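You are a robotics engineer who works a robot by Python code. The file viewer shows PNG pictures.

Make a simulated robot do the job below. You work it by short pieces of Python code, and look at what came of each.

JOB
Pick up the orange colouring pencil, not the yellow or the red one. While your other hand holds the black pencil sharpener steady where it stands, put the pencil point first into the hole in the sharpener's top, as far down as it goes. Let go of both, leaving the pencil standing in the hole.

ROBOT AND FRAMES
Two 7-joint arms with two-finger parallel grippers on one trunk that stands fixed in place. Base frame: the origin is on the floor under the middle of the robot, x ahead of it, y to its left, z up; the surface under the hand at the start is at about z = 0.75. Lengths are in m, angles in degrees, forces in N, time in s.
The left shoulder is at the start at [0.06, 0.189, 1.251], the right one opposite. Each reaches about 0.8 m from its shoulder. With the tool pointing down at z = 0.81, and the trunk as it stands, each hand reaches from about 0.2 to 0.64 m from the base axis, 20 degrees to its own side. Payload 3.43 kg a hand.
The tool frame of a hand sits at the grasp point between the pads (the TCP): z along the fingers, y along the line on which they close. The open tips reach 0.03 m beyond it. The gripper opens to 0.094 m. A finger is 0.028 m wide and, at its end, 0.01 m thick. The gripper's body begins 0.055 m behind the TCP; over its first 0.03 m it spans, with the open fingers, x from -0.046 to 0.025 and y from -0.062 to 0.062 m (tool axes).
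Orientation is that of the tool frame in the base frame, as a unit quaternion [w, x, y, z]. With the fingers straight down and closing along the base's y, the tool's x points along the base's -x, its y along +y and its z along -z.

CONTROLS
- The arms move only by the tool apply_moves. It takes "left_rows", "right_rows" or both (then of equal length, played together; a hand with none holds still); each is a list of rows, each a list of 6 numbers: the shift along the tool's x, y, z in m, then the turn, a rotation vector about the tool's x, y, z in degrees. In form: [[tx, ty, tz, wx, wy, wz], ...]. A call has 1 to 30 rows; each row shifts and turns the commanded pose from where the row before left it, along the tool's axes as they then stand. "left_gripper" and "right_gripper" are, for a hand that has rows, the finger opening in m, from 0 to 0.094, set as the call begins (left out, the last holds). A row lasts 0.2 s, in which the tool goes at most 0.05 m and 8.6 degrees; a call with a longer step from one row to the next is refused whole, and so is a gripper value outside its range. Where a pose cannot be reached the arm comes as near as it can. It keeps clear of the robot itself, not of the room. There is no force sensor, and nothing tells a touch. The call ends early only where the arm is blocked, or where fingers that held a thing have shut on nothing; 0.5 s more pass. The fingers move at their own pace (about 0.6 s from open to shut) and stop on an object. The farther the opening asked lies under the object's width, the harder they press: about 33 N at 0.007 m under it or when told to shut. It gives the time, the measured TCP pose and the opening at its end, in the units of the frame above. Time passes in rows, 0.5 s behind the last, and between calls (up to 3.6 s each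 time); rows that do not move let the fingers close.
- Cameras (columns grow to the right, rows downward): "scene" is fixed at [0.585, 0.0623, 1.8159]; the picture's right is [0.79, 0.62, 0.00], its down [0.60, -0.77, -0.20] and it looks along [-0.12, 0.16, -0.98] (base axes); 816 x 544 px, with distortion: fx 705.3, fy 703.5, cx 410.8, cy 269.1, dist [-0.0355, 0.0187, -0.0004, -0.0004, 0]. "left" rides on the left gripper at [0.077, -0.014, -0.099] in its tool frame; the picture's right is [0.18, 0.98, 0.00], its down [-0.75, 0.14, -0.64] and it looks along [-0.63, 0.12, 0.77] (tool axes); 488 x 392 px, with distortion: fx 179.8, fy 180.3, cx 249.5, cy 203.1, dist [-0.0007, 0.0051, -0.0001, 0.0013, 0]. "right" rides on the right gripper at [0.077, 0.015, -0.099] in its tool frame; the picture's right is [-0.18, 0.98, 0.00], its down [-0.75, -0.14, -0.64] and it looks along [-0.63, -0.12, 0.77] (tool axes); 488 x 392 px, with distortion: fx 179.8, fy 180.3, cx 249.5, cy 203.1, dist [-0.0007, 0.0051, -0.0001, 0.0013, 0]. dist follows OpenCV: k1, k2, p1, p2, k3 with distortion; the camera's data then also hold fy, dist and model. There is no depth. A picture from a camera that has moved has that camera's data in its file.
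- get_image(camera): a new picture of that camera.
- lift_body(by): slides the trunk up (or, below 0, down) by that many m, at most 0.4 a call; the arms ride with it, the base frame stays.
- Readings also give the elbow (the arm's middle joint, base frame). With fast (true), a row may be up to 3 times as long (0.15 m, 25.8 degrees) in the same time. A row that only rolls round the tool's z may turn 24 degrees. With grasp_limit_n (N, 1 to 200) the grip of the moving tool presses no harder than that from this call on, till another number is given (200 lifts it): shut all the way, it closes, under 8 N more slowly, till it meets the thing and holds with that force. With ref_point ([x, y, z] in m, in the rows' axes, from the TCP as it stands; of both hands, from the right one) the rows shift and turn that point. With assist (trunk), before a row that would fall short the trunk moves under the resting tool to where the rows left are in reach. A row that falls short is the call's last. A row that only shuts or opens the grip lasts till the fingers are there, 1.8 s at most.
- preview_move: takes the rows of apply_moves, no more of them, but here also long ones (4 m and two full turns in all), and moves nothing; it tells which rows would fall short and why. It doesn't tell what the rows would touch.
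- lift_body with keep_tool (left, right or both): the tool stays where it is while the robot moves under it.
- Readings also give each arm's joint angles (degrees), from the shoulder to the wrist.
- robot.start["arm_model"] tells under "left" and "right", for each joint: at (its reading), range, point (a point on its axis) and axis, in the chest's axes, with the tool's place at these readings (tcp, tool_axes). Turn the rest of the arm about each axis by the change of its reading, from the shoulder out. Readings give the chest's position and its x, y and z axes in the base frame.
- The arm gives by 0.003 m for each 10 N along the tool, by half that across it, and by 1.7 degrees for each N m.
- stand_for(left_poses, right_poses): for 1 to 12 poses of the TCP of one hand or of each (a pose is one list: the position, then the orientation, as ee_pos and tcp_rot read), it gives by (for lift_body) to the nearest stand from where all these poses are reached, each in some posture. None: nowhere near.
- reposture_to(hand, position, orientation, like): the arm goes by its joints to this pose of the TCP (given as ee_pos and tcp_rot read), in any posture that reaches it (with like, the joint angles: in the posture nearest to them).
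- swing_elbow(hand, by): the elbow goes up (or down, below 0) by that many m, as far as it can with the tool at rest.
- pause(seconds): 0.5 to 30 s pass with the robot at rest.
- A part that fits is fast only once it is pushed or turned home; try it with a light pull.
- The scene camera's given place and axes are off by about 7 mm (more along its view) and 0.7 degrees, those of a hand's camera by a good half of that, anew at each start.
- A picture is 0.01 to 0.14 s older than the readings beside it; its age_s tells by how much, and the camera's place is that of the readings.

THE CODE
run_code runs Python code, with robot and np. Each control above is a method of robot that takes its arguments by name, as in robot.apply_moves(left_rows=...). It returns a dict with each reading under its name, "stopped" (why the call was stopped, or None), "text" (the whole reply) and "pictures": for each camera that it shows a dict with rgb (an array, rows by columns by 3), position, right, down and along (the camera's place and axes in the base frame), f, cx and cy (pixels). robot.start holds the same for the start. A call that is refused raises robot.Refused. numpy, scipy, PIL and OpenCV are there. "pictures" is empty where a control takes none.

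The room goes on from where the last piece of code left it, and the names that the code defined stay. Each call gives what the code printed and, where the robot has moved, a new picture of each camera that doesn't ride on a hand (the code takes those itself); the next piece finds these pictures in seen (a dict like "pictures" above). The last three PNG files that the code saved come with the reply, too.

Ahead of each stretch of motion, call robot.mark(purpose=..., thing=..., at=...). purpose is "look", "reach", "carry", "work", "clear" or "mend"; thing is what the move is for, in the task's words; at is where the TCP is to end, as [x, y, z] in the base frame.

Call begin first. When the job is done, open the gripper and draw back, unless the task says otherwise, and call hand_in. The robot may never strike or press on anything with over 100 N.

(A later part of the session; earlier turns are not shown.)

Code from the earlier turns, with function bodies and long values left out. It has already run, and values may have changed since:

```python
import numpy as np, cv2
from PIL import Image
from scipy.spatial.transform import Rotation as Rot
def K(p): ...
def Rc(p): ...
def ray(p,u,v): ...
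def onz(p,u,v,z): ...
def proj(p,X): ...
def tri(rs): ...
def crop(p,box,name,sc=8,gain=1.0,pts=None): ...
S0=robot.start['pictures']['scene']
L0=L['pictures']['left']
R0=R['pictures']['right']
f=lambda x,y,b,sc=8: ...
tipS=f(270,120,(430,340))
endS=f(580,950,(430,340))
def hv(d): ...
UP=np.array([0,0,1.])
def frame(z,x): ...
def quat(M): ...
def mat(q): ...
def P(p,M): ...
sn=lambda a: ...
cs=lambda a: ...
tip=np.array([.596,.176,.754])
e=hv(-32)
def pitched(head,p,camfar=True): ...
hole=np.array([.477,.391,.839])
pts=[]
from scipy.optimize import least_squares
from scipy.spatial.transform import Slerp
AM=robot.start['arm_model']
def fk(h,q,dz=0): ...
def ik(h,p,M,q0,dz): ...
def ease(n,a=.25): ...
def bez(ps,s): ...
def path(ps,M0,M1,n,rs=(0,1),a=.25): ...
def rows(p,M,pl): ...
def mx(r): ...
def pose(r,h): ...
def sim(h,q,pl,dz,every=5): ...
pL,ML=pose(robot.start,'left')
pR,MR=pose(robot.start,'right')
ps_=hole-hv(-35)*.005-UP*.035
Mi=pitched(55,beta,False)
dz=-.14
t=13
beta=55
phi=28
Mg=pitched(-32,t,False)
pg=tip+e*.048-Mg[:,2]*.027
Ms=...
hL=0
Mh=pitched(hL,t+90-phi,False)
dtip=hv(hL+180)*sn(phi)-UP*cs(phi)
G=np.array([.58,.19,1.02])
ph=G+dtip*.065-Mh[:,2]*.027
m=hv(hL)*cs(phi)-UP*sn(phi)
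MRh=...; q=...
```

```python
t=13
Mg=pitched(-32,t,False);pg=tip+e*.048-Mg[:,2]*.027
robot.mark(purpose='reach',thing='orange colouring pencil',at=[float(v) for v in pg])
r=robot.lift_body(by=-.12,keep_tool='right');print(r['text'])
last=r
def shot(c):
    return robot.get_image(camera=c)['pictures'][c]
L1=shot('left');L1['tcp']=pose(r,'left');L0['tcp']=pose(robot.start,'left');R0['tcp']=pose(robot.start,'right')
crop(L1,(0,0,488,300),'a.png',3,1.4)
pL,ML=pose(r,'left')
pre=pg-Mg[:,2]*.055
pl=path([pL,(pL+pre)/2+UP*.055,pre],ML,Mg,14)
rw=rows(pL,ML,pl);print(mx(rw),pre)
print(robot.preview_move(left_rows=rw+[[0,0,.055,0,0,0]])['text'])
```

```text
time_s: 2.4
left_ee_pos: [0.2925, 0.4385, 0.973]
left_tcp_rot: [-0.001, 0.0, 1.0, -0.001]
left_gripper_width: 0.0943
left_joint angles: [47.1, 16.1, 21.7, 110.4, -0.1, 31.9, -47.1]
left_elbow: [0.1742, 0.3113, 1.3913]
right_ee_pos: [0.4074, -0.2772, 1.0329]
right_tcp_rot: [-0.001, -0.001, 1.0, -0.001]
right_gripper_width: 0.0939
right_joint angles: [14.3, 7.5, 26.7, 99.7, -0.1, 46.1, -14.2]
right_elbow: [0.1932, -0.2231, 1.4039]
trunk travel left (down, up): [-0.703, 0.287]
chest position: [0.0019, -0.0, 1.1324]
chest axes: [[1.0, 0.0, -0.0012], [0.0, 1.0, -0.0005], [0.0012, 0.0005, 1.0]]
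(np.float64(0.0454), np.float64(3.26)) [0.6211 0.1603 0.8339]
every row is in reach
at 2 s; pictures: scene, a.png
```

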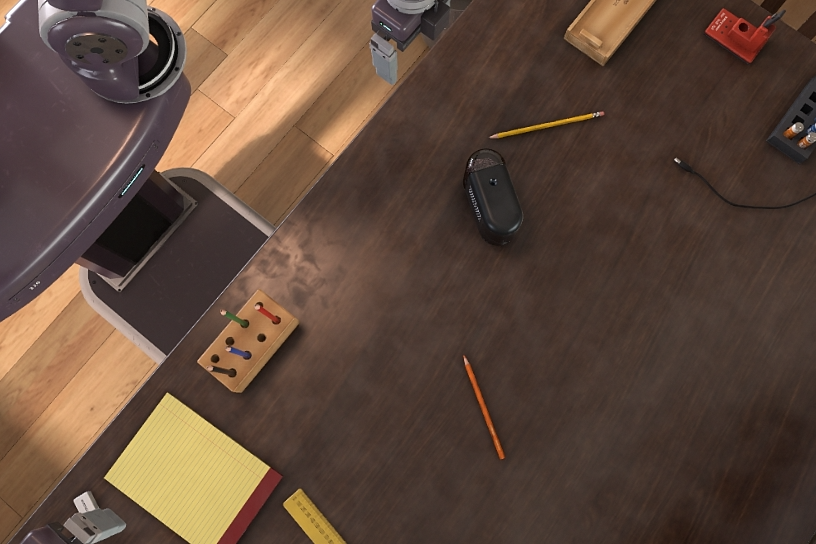

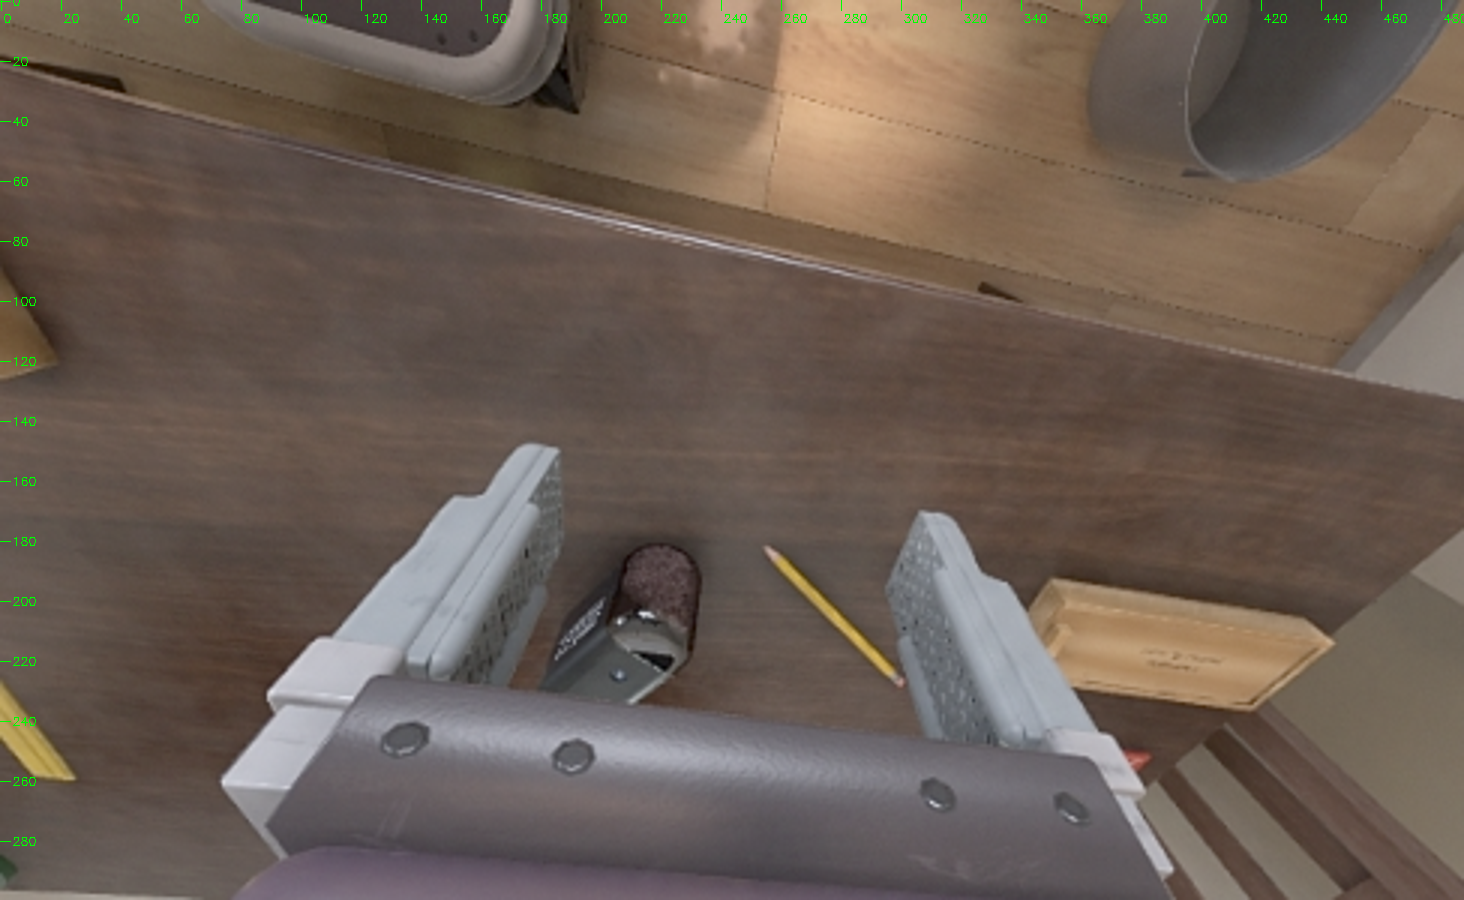

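```python
r=robot.apply_moves(left_rows=rw,left_gripper=.04);print(r['text']);last=r
cmd={'left':pl[-1],'right':pose(r,'right')}
def shot(c,n=4):
    ps=[robot.get_image(camera=c)['pictures'][c] for _ in range(n)]
    p=dict(ps[-1]);p['rgb']=np.mean([a['rgb'] for a in ps],axis=0).round().astype(np.uint8)
    if c!='scene': p['tcp']=pose(last,c)
    return p
L2=shot('left');print(L2['position'],L2['tcp'][0],cmd['left'][0])
crop(L2,(0,0,488,300),'a.png',3,1.3,proj(L2,[tip,tip+e*.048,tip+e*.161]))
```

```text
time_s: 6.2
left_ee_pos: [0.6187, 0.1597, 0.8341]
left_tcp_rot: [0.111, 0.275, 0.955, -0.029]
left_gripper_width: 0.0399
left_joint angles: [-0.5, 63.5, 12.9, 60.2, 12.4, 32.6, -41.5]
left_elbow: [0.3628, 0.1876, 1.2073]
right_ee_pos: [0.4072, -0.2779, 1.0323]
right_tcp_rot: [-0.001, -0.001, 1.0, 0.0]
right_gripper_width: 0.0939
right_joint angles: [14.3, 7.3, 26.8, 100.0, 0.0, 46.0, -14.3]
right_elbow: [0.1918, -0.2241, 1.4029]
left joints allow a turn about the tool's z of: [130.0, -210.0]
trunk travel left (down, up): [-0.703, 0.287]
chest position: [0.0015, -0.0007, 1.1327]
chest axes: [[1.0, 0.0, -0.0021], [0.0, 1.0, 0.0002], [0.0021, -0.0002, 1.0]]
[0.5262 0.1996 0.9131] [0.6187 0.1597 0.8341] [0.6211 0.1603 0.8339]
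at 6 s; pictures: scene, a.png
```

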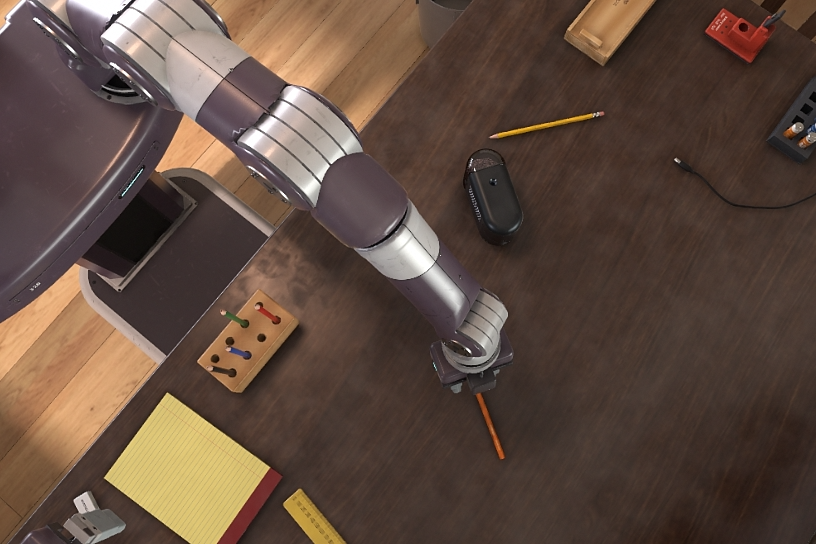

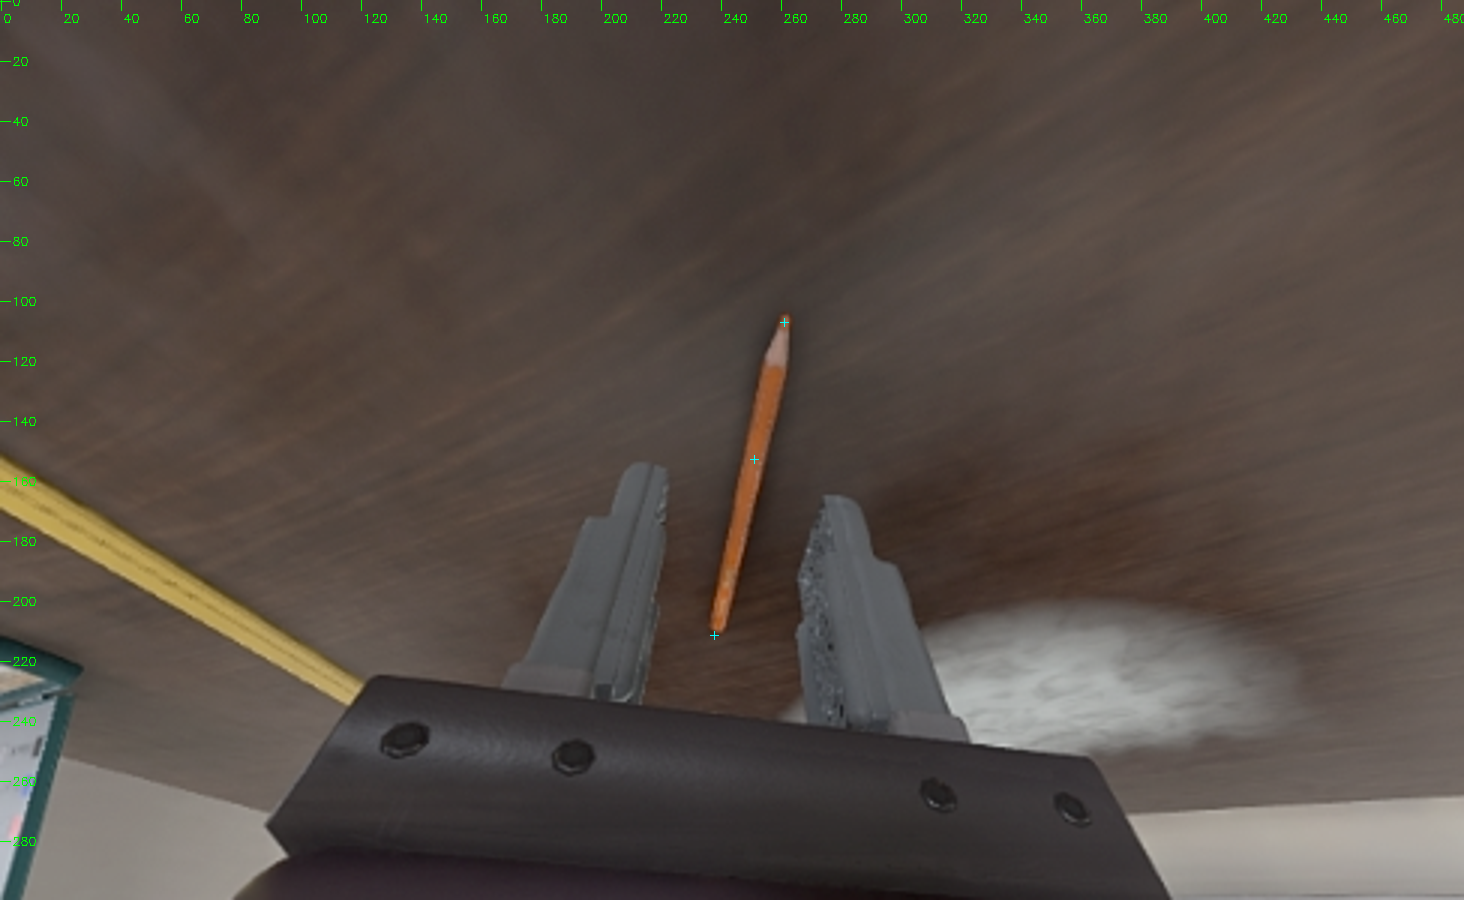

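```python
crop(L2,(200,95,300,220),'a.png',9,1.3)
crop(L1,(175,140,315,240),'b.png',9,1.5)
crop(R0,(165,135,345,225),'c.png',8,1.2)
```

```text
at 6 s; pictures: a.png, b.png, c.png
```

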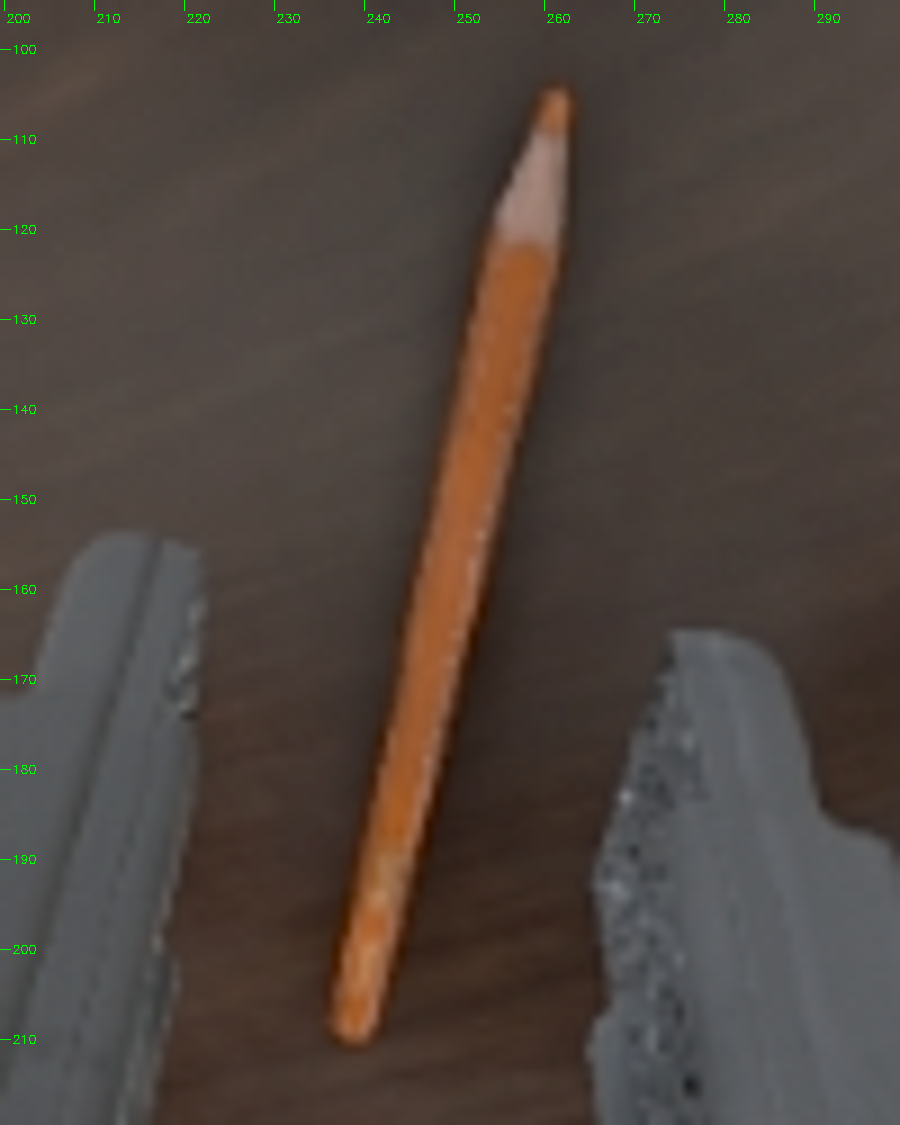

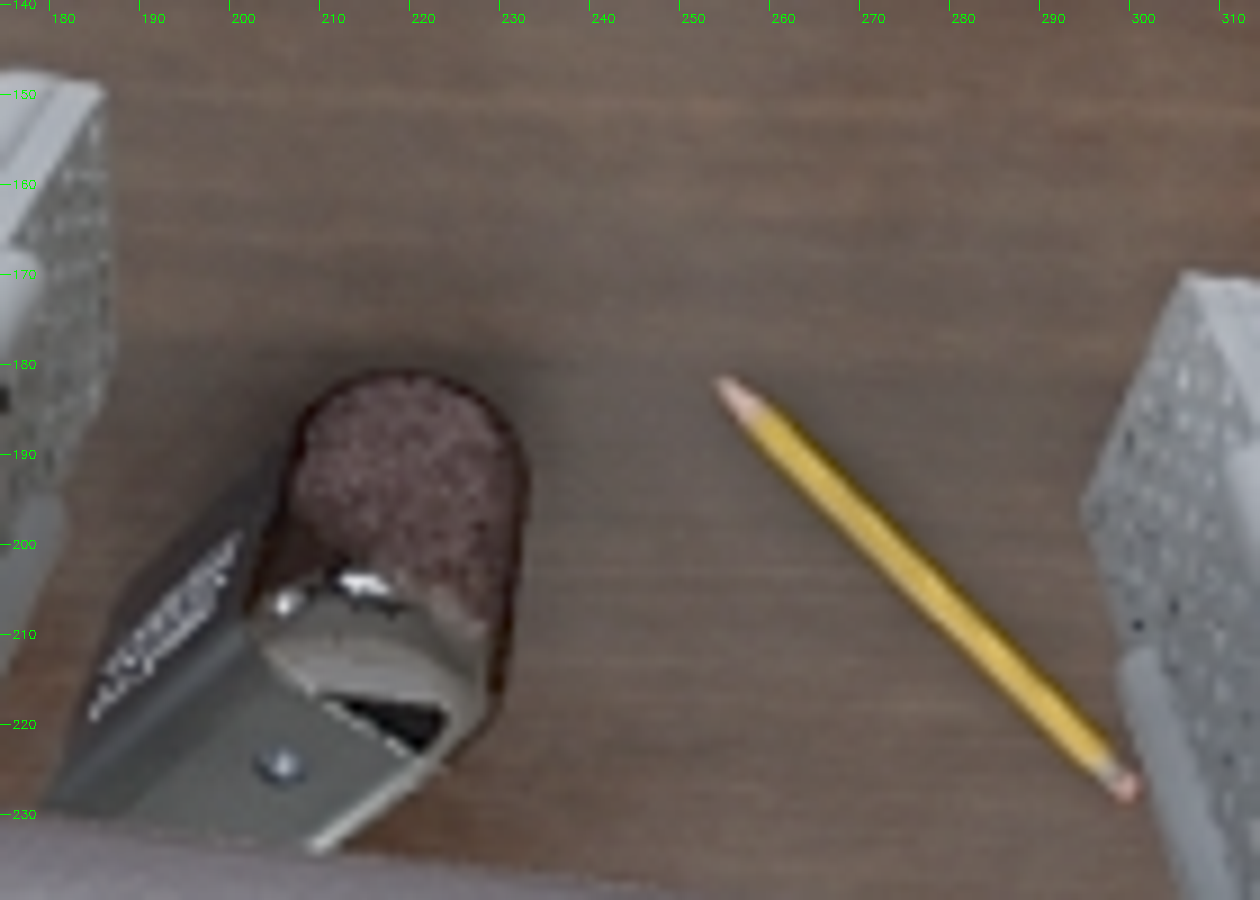

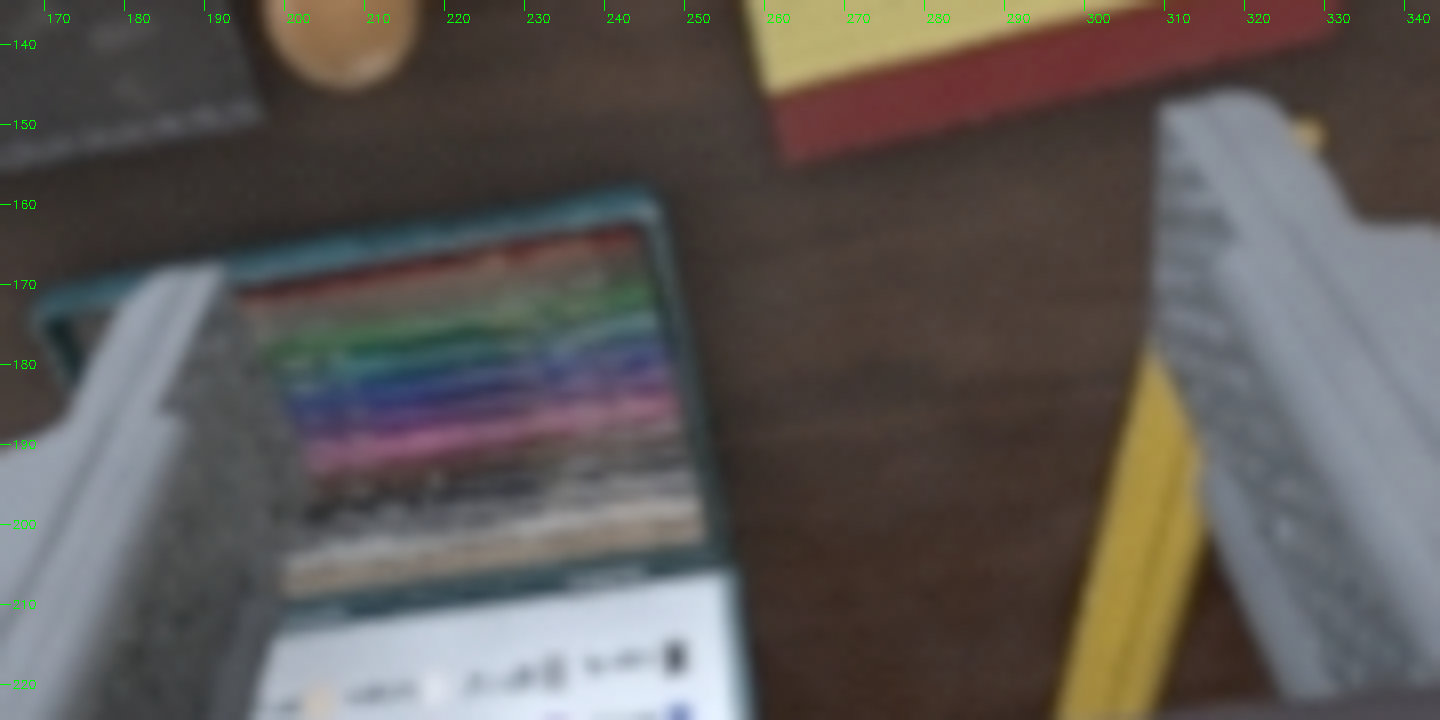

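```python
def cal(p,c):
    R_=Rc(p);u,_,vt=np.linalg.svd(R_);R_=u@vt
    N=R_@Rot.from_rotvec(c[3:]).as_matrix();q=dict(p)
    q['position']=p['position']+R_@c[:3];q['right'],q['down'],q['along']=N.T;return q
obs=[('s',S0,'tip',tipS,.6),('s',S0,'end',endS,.6),('r',R0,'tip',(464,155.5),.7),('r',R0,'end',(401,205.3),.7),
('l',L2,'tip',(261.6,104.3),.5),('l',L2,'end',(238.8,208.8),.7),
('s',S0,'hole',(492.8,181.5),.5),('l',L0,'hole',(215,188.3),.6),('l',L1,'hole',(205.6,224.3),.5),
('s',S0,'ytip',(488,137),.7),('l',L0,'ytip',(252.5,155.5),.7),('l',L1,'ytip',(254,181.3),.7),
('s',S0,'yend',(601.5,113.1),.5),('l',L0,'yend',(291.3,198.2),.5),('l',L1,'yend',(299.5,227.2),.5)]
# finger corners: cam,pic,width,(x sign,y sign),uv
fobs=[('l',L0,.0943,(1,-1),(186.3,149.3)),('l',L0,.0943,(1,1),(306.2,169.5)),('l',L0,.0943,(-1,1),(294.4,196)),('l',L0,.0943,(-1,-1),(187.3,179.5)),
('l',L2,.0399,(1,-1),(222,155.5)),('l',L2,.0399,(1,1),(274,164.5)),('l',L2,.0399,(-1,1),(265.4,191.7)),
('r',R0,.0939,(1,-1),(192.5,167.3)),('r',R0,.0939,(1,1),(309.3,147.3)),('r',R0,.0939,(-1,1),(308.3,177.5)),('r',R0,.0939,(-1,-1),(203,195))]
def ba(flat=('tip','end','ytip','yend'),verbose=True):
    names=sorted({o[2] for o in obs})
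    X0=[tri([ray(o[1],*o[3]) for o in obs if o[2]==n])[0] for n in names]
    def un(x): return {'l':x[:6],'r':x[6:12],'s':x[12:18]},x[18:21],dict(zip(names,x[21:].reshape(-1,3)))
    def res(x):
        C,g,X=un(x);o=[]
        for k,sp,sr in (('l',.0025,.3),('r',.0025,.3),('s',.006,.5)): o+=list(C[k][:3]/sp)+list(np.degrees(C[k][3:])/sr)
        o+=[g[0]/.001,g[1]/.0007,(g[2]-.7537)/.01]
        for k,p,n,uv,s in obs: o+=list((proj(cal(p,C[k]),X[n])[0]-uv)/s)
        for k,p,w,sg,uv in fobs:
            a,M=p['tcp'];o+=list((proj(cal(p,C[k]),a+M@np.array([sg[0]*.014,sg[1]*(w/2+g[0]),.03+g[1]]))[0]-uv)/(.5 if sg[0]>0 else 1))
        for n in flat:o.append((X[n][2]-g[2])/.0005)
        return np.array(o)
    s=least_squares(res,np.r_[np.zeros(20),.754,np.ravel(X0)],x_scale=1e-3)
    sd=np.sqrt(np.diag(np.linalg.inv(s.jac.T@s.jac)));C,g,X=un(s.x);_,gs,Xs=un(sd)
    if verbose:
        for k in C: print(k,(C[k][:3]*1000).round(1),np.degrees(C[k][3:]).round(2))
        print('g',g,gs)
        for n in X: print(n,X[n],Xs[n])
        print(s.fun[21:].round(1))
    return C,g,X
C,g,X=ba()
a,M=L2['tcp']
for n in('tip','end'):print(M.T@(X[n]-a))
# ortho views
def ortho(p,x0,x1,y0,y1,z,res=.001):
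    xs,ys=np.meshgrid(np.arange(x0,x1,res),np.arange(y0,y1,res),indexing='ij')
    uv=proj(p,np.c_[xs.ravel(),ys.ravel(),np.full(xs.size,z)]).astype(np.float32)
    return cv2.remap(p['rgb'],uv[:,0].reshape(xs.shape),uv[:,1].reshape(xs.shape),cv2.INTER_CUBIC)
def hp(a):
    a=np.log(a.astype(np.float32).mean(2)+5);return cv2.GaussianBlur(a,(0,0),1.2)-cv2.GaussianBlur(a,(0,0),8)
Image.fromarray(np.clip(128+1500*np.hstack([hp(ortho(cal(p,C[k]),.45,.8,-.05,.45,.75)) for k,p in(('s',S0),('l',L2))]),0,255).astype(np.uint8)).save('a.png')
```

```text
l [ 2.8  0.3 -0.5] [0.05 0.16 0.1 ]
r [-2.6  2.3 -2.3] [-0.06  0.06 -0.15]
s [ 0.9 -0.7  9.7] [-0.09  0.05 -0.54]
g [0.0008 0.0002 0.7489] [0.0003 0.0007 0.0022]
end [0.7343 0.0947 0.7489] [0.0019 0.0012 0.0022]
hole [0.4771 0.3931 0.8339] [0.0016 0.0011 0.0021]
tip [0.5972 0.1795 0.7488] [0.0012 0.0006 0.0023]
yend [0.535  0.6237 0.7489] [0.0021 0.0019 0.0022]
ytip [0.4171 0.4765 0.7489] [0.0017 0.0014 0.0023]
[ 0.3 -0.7  0.3 -0.1 -0.  -0.3  0.2  0.4 -0.3  0.3 -0.5 -0.2 -0.5  0.4
  0.1 -0.5  0.7  0.8 -0.   0.2  0.6  0.2 -0.3 -0.3  0.1  0.2  0.2  0.
  0.1 -0.3 -1.1 -4.9 -1.2 -4.2 -0.4 -1.8 -0.3 -1.4  1.8  5.   0.7  4.4
  0.6  2.3 -0.7  0.7  0.  -0.2  0.2  0.4  0.7 -1.  -0.1 -0.   0.1  0.1]
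[0.0474 0.0049 0.0765]
[-0.1096  0.0059  0.1132]
at 6 s; pictures: a.png
```

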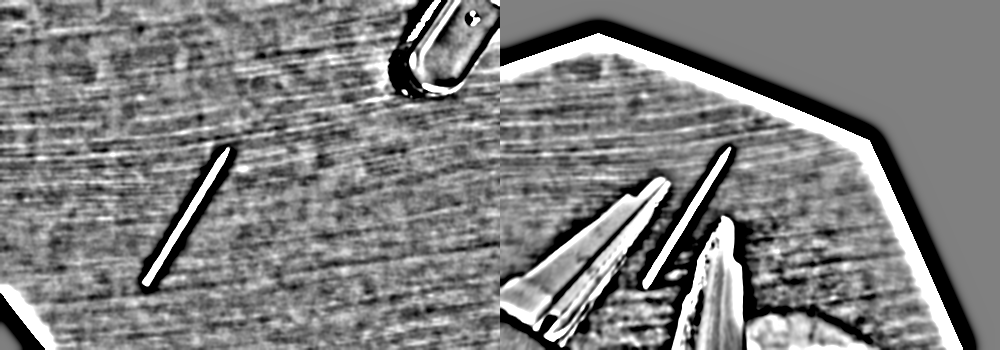

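```python
CO={'left':np.array([.077,-.014,-.099]),'right':np.array([.077,.015,-.099])}
R2=shot('right')
for nm,p,h in (('L0',L0,'left'),('L1',L1,'left'),('L2',L2,'left'),('R0',R0,'right'),('R2',R2,'right')):
    a,M=p['tcp'];print(nm,a,p['position']-M@CO[h],M.T@(p['position']-a),(M.T@Rc(p)).T.ravel())
print(cmd['left'][0],(cmd['left'][1].T@Rc(L2)).T.ravel())
def fkb(r,h):
    a,M,_=fk(h,r[h+'_joint angles']);a=a-np.array([.0013,.0004,1.2505]);A=np.array(r['chest axes']).T
    return A@a+r['chest position'],A@M
for rr in (robot.start,last):
    for h in('left','right'):print(h,fkb(rr,h)[0],rr[h+'_ee_pos'],rr[h+'_tcp_rot'])
```

```text
L0 [0.2908 0.4386 1.0912] [0.2917 0.4385 1.0931] [ 0.0761 -0.0141 -0.1009] [ 0.1843  0.9829 -0.0024 -0.7524  0.1396 -0.6438 -0.6323  0.1205  0.7653]
L1 [0.2925 0.4385 0.973 ] [0.2907 0.4391 0.9731] [ 0.0788 -0.0134 -0.0991] [ 0.1847  0.9828 -0.0009 -0.753   0.1409 -0.6428 -0.6315  0.1193  0.766 ]
L2 [0.6187 0.1597 0.8341] [0.6165 0.16   0.8343] [ 0.0789 -0.0149 -0.0997] [ 0.1834  0.9831  0.0009 -0.7546  0.1413 -0.6408 -0.63    0.1169  0.7677]
R0 [ 0.407  -0.2776  1.0324] [ 0.4064 -0.2769  1.0337] [ 0.0776  0.0157 -0.1003] [-0.187   0.9824  0.0003 -0.7528 -0.1431 -0.6425 -0.6311 -0.1204  0.7663]
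R2 [ 0.4072 -0.2779  1.0323] [ 0.4068 -0.2773  1.0337] [ 0.0774  0.0156 -0.1004] [-0.187   0.9824  0.0002 -0.7535 -0.1432 -0.6416 -0.6303 -0.1202  0.767 ]
[0.6211 0.1603 0.8339] [ 0.1806  0.9836 -0.0036 -0.7531  0.1359 -0.6437 -0.6326  0.119   0.7652]
left [0.2912 0.4384 1.0938] [0.2908, 0.4386, 1.0912] [-0.001, 0.0, 1.0, -0.001]
right [ 0.4056 -0.2772  1.0342] [0.407, -0.2776, 1.0324] [-0.001, -0.001, 1.0, 0.0]
left [0.6154 0.1592 0.8348] [0.6187, 0.1597, 0.8341] [0.111, 0.275, 0.955, -0.029]
right [ 0.4048 -0.2779  1.0337] [0.4072, -0.2779, 1.0323] [-0.001, -0.001, 1.0, 0.0]
at 6 s; pictures: none, as the robot has not moved
```

```python
def orth(A):
    u,_,vt=np.linalg.svd(A);return u@vt
CR={'left':orth(np.mean([p['tcp'][1].T@Rc(p) for p in (L0,L1,L2)],0)),'right':orth(np.mean([p['tcp'][1].T@Rc(p) for p in (R0,R2)],0))}
HN={'l':'left','r':'right'}
def toolcam(k):
    q=dict(L0 if k=='l' else R0);q['position']=CO[HN[k]];q['right'],q['down'],q['along']=CR[HN[k]].T;return q
TC={k:toolcam(k) for k in 'lr'}
for n,p in dict(S0=S0,L0=L0,L1=L1,L2=L2,R0=R0,R2=R2).items():p['name']=n
def rays(p,uv):
    n=cv2.undistortPoints(np.array(uv,float).reshape(-1,1,2),K(p),np.array(p['dist'],float))[:,0]
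    return np.c_[n,np.ones(len(n))]@Rc(p).T
def onzs(p,uv,z):
    d=rays(p,uv);return p['position']+d*((z-p['position'][2])/d[:,2])[:,None]
def woodmask(a):
    a=cv2.GaussianBlur(a.astype(np.float32),(0,0),1.5);m=a.mean(2);rb=(a[...,0]+1)/(a[...,2]+1)
    h=np.abs(hp(a))
    return cv2.erode(((m>30)&(m<100)&(rb>1.03)&(rb<2.2)&(h<.13)).astype(np.uint8),np.ones((9,9)))
def match(k,p,box,z,C,w=22,sr=7):
    pa,pb=cal(S0,C['s']),cal(p,C[k]);A=ortho(pa,*box,z);B=ortho(pb,*box,z);m=woodmask(A)&woodmask(B);A=hp(A);B=hp(B);out=[]
    for i in range(w+sr,A.shape[0]-w-sr,w):
        for j in range(w+sr,A.shape[1]-w-sr,w):
            if m[i-w:i+w,j-w:j+w].min()==0: continue
            c=cv2.matchTemplate(B[i-w-sr:i+w+sr,j-w-sr:j+w+sr],A[i-w:i+w,j-w:j+w],cv2.TM_CCOEFF_NORMED)
            a,b=np.unravel_index(c.argmax(),c.shape)
            if c.max()<.55 or min(a,b)==0 or max(a,b)==2*sr: continue
            gr=np.array([c[a+1,b]-c[a-1,b],c[a,b+1]-c[a,b-1]])/2
            hx=(c[a+1,b+1]+c[a-1,b-1]-c[a+1,b-1]-c[a-1,b+1])/4
            H=np.array([[c[a+1,b]+c[a-1,b]-2*c[a,b],hx],[hx,c[a,b+1]+c[a,b-1]-2*c[a,b]]])
            d=np.array([a-sr,b-sr])+np.clip(-np.linalg.solve(H,gr),-1,1)
            X=np.array([box[0]+i*.001,box[2]+j*.001,z])
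            out.append(np.r_[proj(pa,X)[0],proj(pb,X+np.r_[d*.001,0])[0]])
    return (k,p,np.array(out).reshape(-1,4))
def ba(flat=('tip','end','ytip','yend'),verbose=True):
    names=sorted({o[2] for o in obs});pics=sorted({o[1]['name'] for o in obs if o[0]!='s'}|{w[1]['name'] for w in wood})
    X0=[tri([ray(o[1],*o[3]) for o in obs if o[2]==n])[0] for n in names];n0=21+6*len(pics)
    def un(x): return {'l':x[:6],'r':x[6:12],'s':x[12:18]},x[18:21],dict(zip(pics,x[21:n0].reshape(-1,6))),dict(zip(names,x[n0:].reshape(-1,3)))
    def res(x):
        C,g,D,X=un(x);o=[]
        cc=lambda k,p:cal(p,C[k]+(D[p['name']] if k!='s' else 0))
        for k,sp,sr in (('l',.0025,.3),('r',.0025,.3),('s',.006,.5)): o+=list(C[k][:3]/sp)+list(np.degrees(C[k][3:])/sr)
        o+=[g[0]/.001,g[1]/.0007,(g[2]-.75)/.01]
        for d in D.values(): o+=list(d[:3]/.0009)+list(np.degrees(d[3:])/.12)
        for k,p,n,uv,s in obs: o+=list((proj(cc(k,p),X[n])[0]-uv)/s)
        for k,p,w,sg,uv in fobs:
            o+=list((proj(cal(TC[k],C[k]),np.array([sg[0]*.014,sg[1]*(w/2+g[0]),.03+g[1]]))[0]-uv)/(.5 if sg[0]>0 else 1))
        for n in flat:o.append((X[n][2]-g[2]-.0037)/.0005)
        for k,p,m in wood:
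            if len(m):
                d=(onzs(cc('s',S0),m[:,:2],g[2])-onzs(cc(k,p),m[:,2:],g[2]))[:,:2]/[.0006,.002]
                o+=list((np.sign(d)*np.sqrt(2*np.log1p(d*d/2))).ravel())
        return np.array(o)
    s=least_squares(res,np.r_[np.zeros(20),.75,np.zeros(6*len(pics)),np.ravel(X0)],x_scale=1e-3)
    cov=np.linalg.inv(s.jac.T@s.jac);sd=np.sqrt(np.diag(cov));C,g,D,X=un(s.x);_,gs,_,Xs=un(sd)
    if verbose:
        for k in C: print(k,(C[k][:3]*1000).round(1),np.degrees(C[k][3:]).round(2))
        for k in D: print(k,(D[k][:3]*1000).round(1),np.degrees(D[k][3:]).round(2))
        print('g',g,gs)
        for n in X: print(n,X[n],Xs[n])
        nn=n0+2*len(obs)+2*len(fobs);print(s.fun[n0:nn].round(1),'wood rms',s.fun[nn:].std())
    return C,g,D,X,[un(v) for v in np.random.multivariate_normal(s.x,cov,200)]
def intool(k,p,Xw,C,D):
    a=cal(p,C[k]+D.get(p['name'],0));b=cal(TC[k],C[k]);return b['position']+Rc(b)@(Rc(a).T@(Xw-a['position']))
wood=[];C,g,D,X,sm=ba()
wood=[match('l',L2,(.45,.8,-.1,.45),g[2],C),match('l',L1,(.26,.5,.08,.8),g[2],C),match('l',L0,(.26,.55,-.05,.8),g[2],C),match('r',R2,(.3,.7,-.3,.2),g[2],C)]
print([len(w[2]) for w in wood])
C,g,D,X,sm=ba()
for n in('tip','end'):print(n,intool('l',L2,X[n],C,D),np.std([intool('l',L2,s[3][n],s[0],s[2]) for s in sm],0))
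print(np.linalg.norm(X['tip']-X['end']))
```

```text
l [ 2.3  0.  -0.3] [-0.05  0.2   0.07]
r [-1.9  2.4 -2.8] [-0.09 -0.   -0.15]
s [ 0.9 -0.4  7.2] [-0.05  0.03 -0.45]
L0 [ 0.2 -0.1 -0. ] [0.01 0.04 0.02]
L1 [0.3 0.2 0. ] [-0.01  0.03 -0.03]
L2 [-0.5  0.3  0.2] [-0.02 -0.04 -0.  ]
R0 [-0.  0. -0.] [-0.01  0.   -0.  ]
g [0.0005 0.0002 0.7463] [0.0003 0.0007 0.0025]
end [0.7339 0.0939 0.7499] [0.0023 0.0015 0.0025]
hole [0.477  0.3933 0.8347] [0.0017 0.0013 0.0023]
tip [0.5969 0.1785 0.75  ] [0.0015 0.001  0.0026]
yend [0.535  0.6239 0.75  ] [0.0023 0.0022 0.0026]
ytip [0.417  0.4767 0.75  ] [0.0019 0.0017 0.0026]
[ 0.1 -0.3  0.2 -0.2 -0.1 -0.3  0.1  0.4 -0.1  0.2 -0.5 -0.  -0.3  0.2
 -0.1 -0.5  0.5  0.6  0.1  0.2  0.6  0.2 -0.3 -0.4 -0.   0.1  0.1  0.2
  0.  -0.2 -0.3 -0.3 -0.1  0.4 -0.1  0.5  0.1  0.8  0.8 -0.3 -0.3 -0.6
 -0.   0.4 -0.7  0.7  0.1 -0.4  0.2  0.5  0.8 -0.8] wood rms 0.06342360705134185
[58, 100, 163, 73]
l [ 2.4 -0.3 -0.7] [-0.24  0.14  0.11]
r [-2.7  2.3 -3.5] [-0.22  0.3  -0.25]
s [ 1.4  4.1 15.4] [ 0.27  0.05 -0.38]
L0 [ 0.2 -0.1 -0.3] [ 0.03 -0.    0.01]
L1 [-0.   0.4  0.5] [-0.02  0.    0.05]
L2 [-0.  -0.   0.1] [-0.06  0.02 -0.04]
R0 [0. 0. 0.] [-0.01  0.   -0.  ]
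R2 [-0.4 -0.1 -0.5] [-0.02  0.05 -0.05]
g [0.0006 0.0001 0.7489] [0.0003 0.0007 0.0014]
end [0.731  0.0961 0.7526] [0.0014 0.001  0.0015]
hole [0.477  0.393  0.8362] [0.0012 0.0008 0.0017]
tip [0.5958 0.1797 0.7527] [0.0011 0.0007 0.0015]
yend [0.5347 0.6222 0.7526] [0.0014 0.0012 0.0015]
ytip [0.4172 0.4762 0.7526] [0.0013 0.0011 0.0015]
[ 0.1  0.5  0.4  0.2 -0.3  0.1  0.5 -0.2  0.1 -0.3 -0.5 -0.4 -0.4  0.3
  0.  -0.5  0.6  0.7 -0.1  0.2  0.6  0.3 -0.2 -0.2  0.2  0.1 -0.1 -0.
  0.1 -0.4 -0.4 -0.2 -0.   0.3 -0.   0.3  0.1  0.8  0.6 -0.2 -0.2 -0.7
  0.1  0.3 -0.5  0.3  0.1  0.1  0.   0.5  0.8 -1.1] wood rms 0.21066653399044202
tip [0.0458 0.0055 0.073 ] [0.0007 0.0005 0.0014]
end [-0.109   0.0066  0.1092] [0.0011 0.0008 0.0015]
0.15894678313136373
at 6 s; pictures: none, as the robot has not moved
```

```python
import inspect
WS=np.array([.00015,.0006])
def ba(flat=('tip','end','ytip','yend'),verbose=True):
    names=sorted({o[2] for o in obs});pics=sorted({o[1]['name'] for o in obs if o[0]!='s'}|{w[1]['name'] for w in wood})
    X0=[tri([ray(o[1],*o[3]) for o in obs if o[2]==n])[0] for n in names];n0=21+6*len(pics)
    def un(x): return {'l':x[:6],'r':x[6:12],'s':x[12:18]},x[18:21],dict(zip(pics,x[21:n0].reshape(-1,6))),dict(zip(names,x[n0:].reshape(-1,3)))
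    def res(x):
        C,g,D,X=un(x);o=[]
        cc=lambda k,p:cal(p,C[k]+(D[p['name']] if k!='s' else 0))
        for k,sp,sr in (('l',.0025,.3),('r',.0025,.3),('s',np.array([.006,.006,.012]),.5)): o+=list(C[k][:3]/sp)+list(np.degrees(C[k][3:])/sr)
        o+=[g[0]/.001,g[1]/.0007,(g[2]-.75)/.01]
        for d in D.values(): o+=list(d[:3]/.0009)+list(np.degrees(d[3:])/.12)
        for k,p,n,uv,s in obs: o+=list((proj(cc(k,p),X[n])[0]-uv)/s)
        for k,p,w,sg,uv in fobs:
            o+=list((proj(cal(TC[k],C[k]),np.array([sg[0]*.014,sg[1]*(w/2+g[0]),.03+g[1]]))[0]-uv)/(.5 if sg[0]>0 else 1))
        for n in flat:o.append((X[n][2]-g[2]-.0037)/.0005)
        for k,p,m in wood:
            if len(m):
                d=(onzs(cc('s',S0),m[:,:2],g[2])-onzs(cc(k,p),m[:,2:],g[2]))[:,:2]/WS
                o+=list(.6*(np.sign(d)*np.sqrt(2*np.log1p(d*d/2))).ravel())
        return np.array(o)
    s=least_squares(res,np.r_[np.zeros(20),.75,np.zeros(6*len(pics)),np.ravel(X0)],x_scale=1e-3)
    cov=np.linalg.inv(s.jac.T@s.jac);sd=np.sqrt(np.diag(cov));C,g,D,X=un(s.x);_,gs,_,Xs=un(sd)
    if verbose:
        for k in C: print(k,(C[k][:3]*1000).round(1),np.degrees(C[k][3:]).round(2))
        for k in D: print(k,(D[k][:3]*1000).round(1),np.degrees(D[k][3:]).round(2))
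        print('g',g,gs)
        for n in X: print(n,X[n],Xs[n])
        nn=n0+2*len(obs)+2*len(fobs);print(s.fun[n0:nn].round(1),'wood rms',s.fun[nn:].std())
    return C,g,D,X,[un(v) for v in np.random.multivariate_normal(s.x,cov,200)]
for it in range(2):
    wood=[match('l',L2,(.45,.8,-.1,.45),g[2],C),match('l',L1,(.26,.5,.08,.8),g[2],C),match('l',L0,(.26,.55,-.05,.8),g[2],C),match('r',R2,(.3,.7,-.3,.2),g[2],C)]
    C,g,D,X,sm=ba(verbose=it==1)
for n in('tip','end'):print(n,intool('l',L2,X[n],C,D),np.std([intool('l',L2,s[3][n],s[0],s[2]) for s in sm],0))
print(np.linalg.norm(X['tip']-X['end']))
```

```text
l [ 2.4 -0.6 -0.5] [-0.3   0.13  0.12]
r [-2.7  2.2 -3.4] [-0.22  0.31 -0.25]
s [ 2.6  4.8 16.5] [ 0.31 -0.02 -0.36]
L0 [ 0.1 -0.1 -0.2] [ 0.06 -0.01  0.01]
L1 [-0.2  0.4  0.5] [-0.01  0.01  0.05]
L2 [ 0.  -0.3 -0.1] [-0.1   0.   -0.04]
R0 [0.1 0.  0. ] [-0.    0.01 -0.  ]
R2 [-0.2 -0.1 -0.5] [-0.02  0.06 -0.04]
g [0.0006 0.0002 0.749 ] [0.0003 0.0007 0.0013]
end [0.7307 0.0961 0.7527] [0.0013 0.001  0.0014]
hole [0.4771 0.3928 0.8362] [0.0011 0.0008 0.0017]
tip [0.5956 0.1797 0.7528] [0.001  0.0007 0.0014]
yend [0.5347 0.6217 0.7528] [0.0013 0.0012 0.0014]
ytip [0.4173 0.4759 0.7527] [0.0013 0.0011 0.0014]
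[ 0.1  0.4  0.4  0.3 -0.3  0.1  0.5 -0.2  0.1 -0.3 -0.5 -0.5 -0.4  0.3
 -0.  -0.5  0.6  0.7 -0.1  0.2  0.6  0.3 -0.2 -0.3  0.2  0.  -0.2 -0.1
  0.  -0.5 -0.4 -0.1  0.   0.3  0.   0.3  0.1  0.8  0.6 -0.2 -0.1 -0.7
  0.1  0.3 -0.5  0.3  0.   0.1  0.   0.5  0.7 -1.1] wood rms 0.3929798618311722
tip [0.0457 0.0055 0.0728] [0.0007 0.0005 0.0013]
end [-0.1089  0.0066  0.1091] [0.001  0.0007 0.0014]
0.15879283236726743
at 6 s; pictures: none, as the robot has not moved
```

```python
tp,en=[intool('l',L2,X[n],C,D) for n in('tip','end')];d=(en-tp)/np.linalg.norm(en-tp)
nd=L2['tcp'][1].T@-UP;nd-=d*(nd@d);nd/=np.linalg.norm(nd)
t=9
N=frame(nd*cs(t)+d*sn(t),-d);Pp=tp+d*.046
zf=((N@[.014,0,.03])@nd-.0029)/(N[:,2]@nd);sh=Pp-zf*N[:,2];print(zf,sh,np.degrees(Rot.from_matrix(N).as_rotvec()))
p0,M0=cmd['left'];p1=p0+M0@sh;M1=M0@N
def go(left=None,right=None,preview=False,**kw):
    global last
    a={h+'_rows':rows(*cmd[h],pl) for h,pl in(('left',left),('right',right)) if pl}
    print({k:(len(v),mx(v)) for k,v in a.items()})
    if preview: print(robot.preview_move(**a)['text']);return
    last=robot.apply_moves(**a,**kw)
    for h,pl in(('left',left),('right',right)):
        if pl:
            cmd[h]=pl[-1];p,M=pose(last,h)
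            print(h,p,'err',((p-cmd[h][0])*1000).round(1),np.degrees(Rot.from_matrix(M@cmd[h][1].T).as_rotvec()).round(2),'w',last[h+'_gripper_width'],last[h+'_joint angles'],last[h+'_elbow'])
    print('t',last['time_s'],'stopped',last['stopped'])
go(left=path([p0,p1+UP*.025,p1],M0,M1,5,rs=(0,.8)))
L3=shot('left');L3['name']='L3'
crop(L3,(190,70,310,240),'a.png',6,1.4,proj(cal(TC['l'],C['l']),[N.T@(v-sh) for v in(tp,Pp,en)]))
```

```text
0.029281233299758295 [-0.0012  0.0059  0.0541] [ 0.2422  4.1994 -0.4501]
{'left_rows': (5, (np.float64(0.0153), np.float64(1.39)))}
left [0.6359 0.1587 0.7822] err [0.4 0.4 0.8] [ 0.33  0.03 -0.18] w 0.0399 [-1.4, 80.7, 5.6, 43.6, 6.6, 42.6, -34.8] [0.377, 0.1824, 1.1315]
t 7.7 stopped None
at 8 s; pictures: scene, a.png
```

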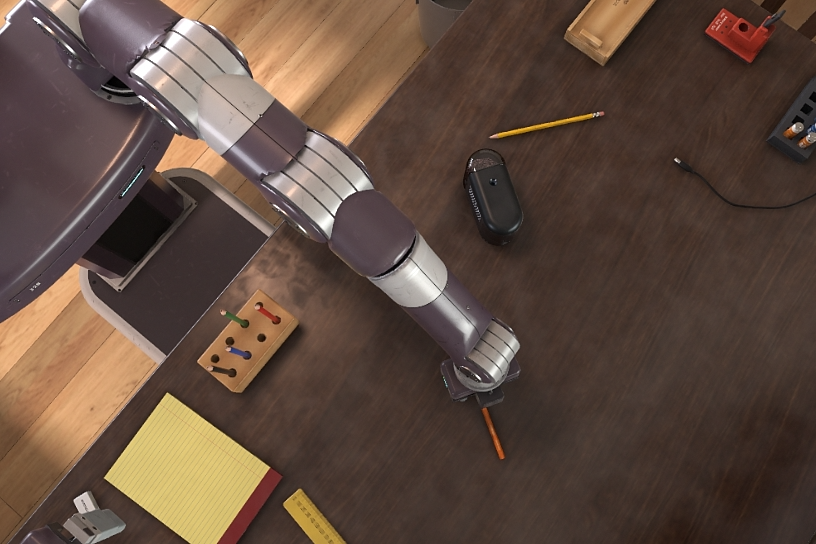

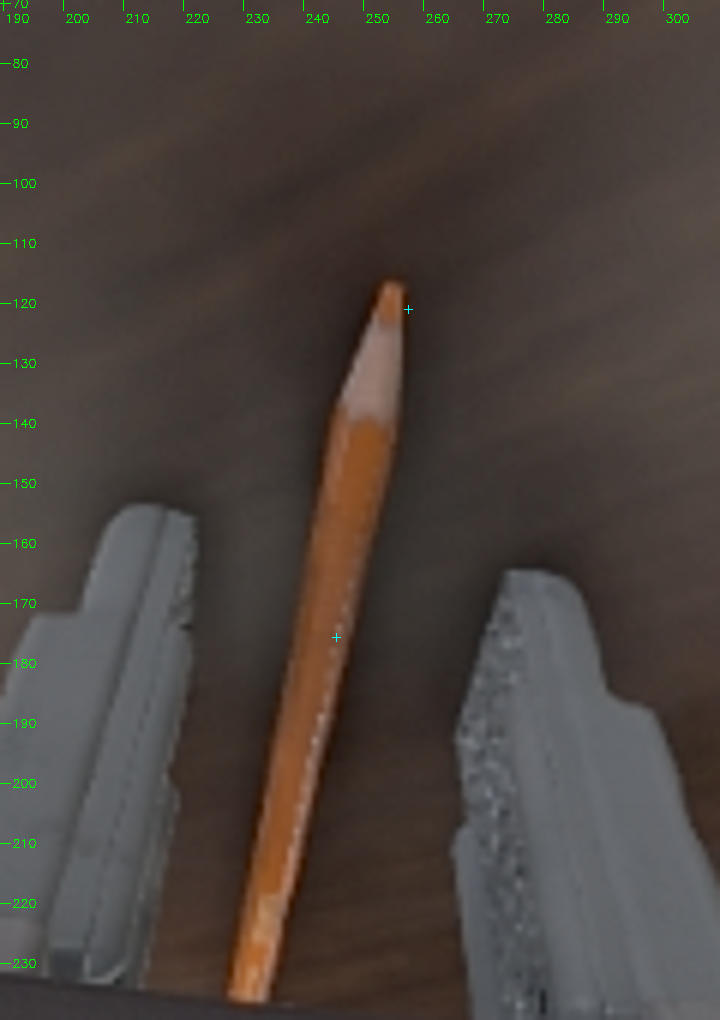

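```python
print(L3['position']-L3['tcp'][1]@CO['left'],fkb(last,'left')[0],last['chest position'])
obs.append(('l',L3,'tip',(255,116.4),.5))
wood.append(match('l',L3,(.5,.78,-.05,.4),g[2],C));print(len(wood[-1][2]))
C,g,D,X,sm=ba()
for n in('tip','end'):print(n,intool('l',L3,X[n],C,D),np.std([intool('l',L3,s[3][n],s[0],s[2]) for s in sm],0))
tp,en=[intool('l',L3,X[n],C,D) for n in('tip','end')];d=(en-tp)/np.linalg.norm(en-tp)
print(tp+d*(.014-tp[0])/d[0])
```

```text
[0.6335 0.1582 0.7834] [0.6337 0.1579 0.7844] [0.0016, -0.0007, 1.1327]
15
l [ 2.4 -0.6 -0.6] [-0.31  0.13  0.11]
r [-2.7  2.2 -3.4] [-0.21  0.32 -0.24]
s [ 2.5  4.8 16.5] [ 0.31 -0.02 -0.35]
L0 [ 0.  -0.  -0.3] [ 0.06 -0.02  0.02]
L1 [-0.3  0.5  0.5] [-0.02 -0.01  0.06]
L2 [-0.1 -0.1 -0.2] [-0.1  -0.01 -0.03]
L3 [ 0.2 -0.3  0.3] [ 0.    0.04 -0.05]
R0 [ 0.1 -0.   0. ] [-0.    0.01 -0.01]
R2 [-0.1 -0.1 -0.6] [-0.02  0.06 -0.04]
g [0.0006 0.0002 0.7493] [0.0003 0.0007 0.0012]
end [0.7305 0.0961 0.753 ] [0.0012 0.0009 0.0013]
hole [0.4771 0.3926 0.8364] [0.0011 0.0008 0.0016]
tip [0.5954 0.1796 0.7531] [0.0009 0.0006 0.0013]
yend [0.5347 0.6215 0.7531] [0.0013 0.0011 0.0013]
ytip [0.4173 0.4758 0.753 ] [0.0012 0.001  0.0013]
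[ 0.   0.4  0.4  0.3 -0.3  0.1  0.5 -0.2  0.  -0.5 -0.5 -0.5 -0.4  0.3
 -0.  -0.5  0.6  0.7 -0.1  0.2  0.6  0.3 -0.2 -0.3  0.2  0.  -0.2 -0.1
  0.  -0.5  0.1  0.2 -0.4 -0.1  0.   0.3  0.   0.3  0.1  0.8  0.6 -0.2
 -0.1 -0.7  0.1  0.3 -0.5  0.3 -0.   0.1 -0.   0.5  0.8 -1.1] wood rms 0.38806459769113755
tip [ 0.0476 -0.002   0.0231] [0.0006 0.0003 0.0013]
end [-0.1094 -0.0023  0.0469] [0.001  0.0007 0.0013]
[ 0.014  -0.0021  0.0282]
at 8 s; pictures: none, as the robot has not moved
```

```python
p0,M0=cmd['left'];p1=p0+M0@[0,-.0015,.0013]
go(left=[(p1,M0)]*4,left_gripper=0,grasp_limit_n=16)
L4=shot('left');L4['name']='L4'
crop(L4,(190,100,310,240),'a.png',7,1.4)
```

```text
{'left_rows': (4, (np.float64(0.002), np.float64(0.0)))}
left [0.634  0.1577 0.7821] err [-0.9  0.8  2. ] [ 0.15 -0.16 -0.07] w 0.0104 [-1.5, 80.6, 5.9, 43.9, 6.7, 42.1, -34.8] [0.3762, 0.1778, 1.1316]
t 9.0 stopped None
at 9 s; pictures: scene, a.png
```

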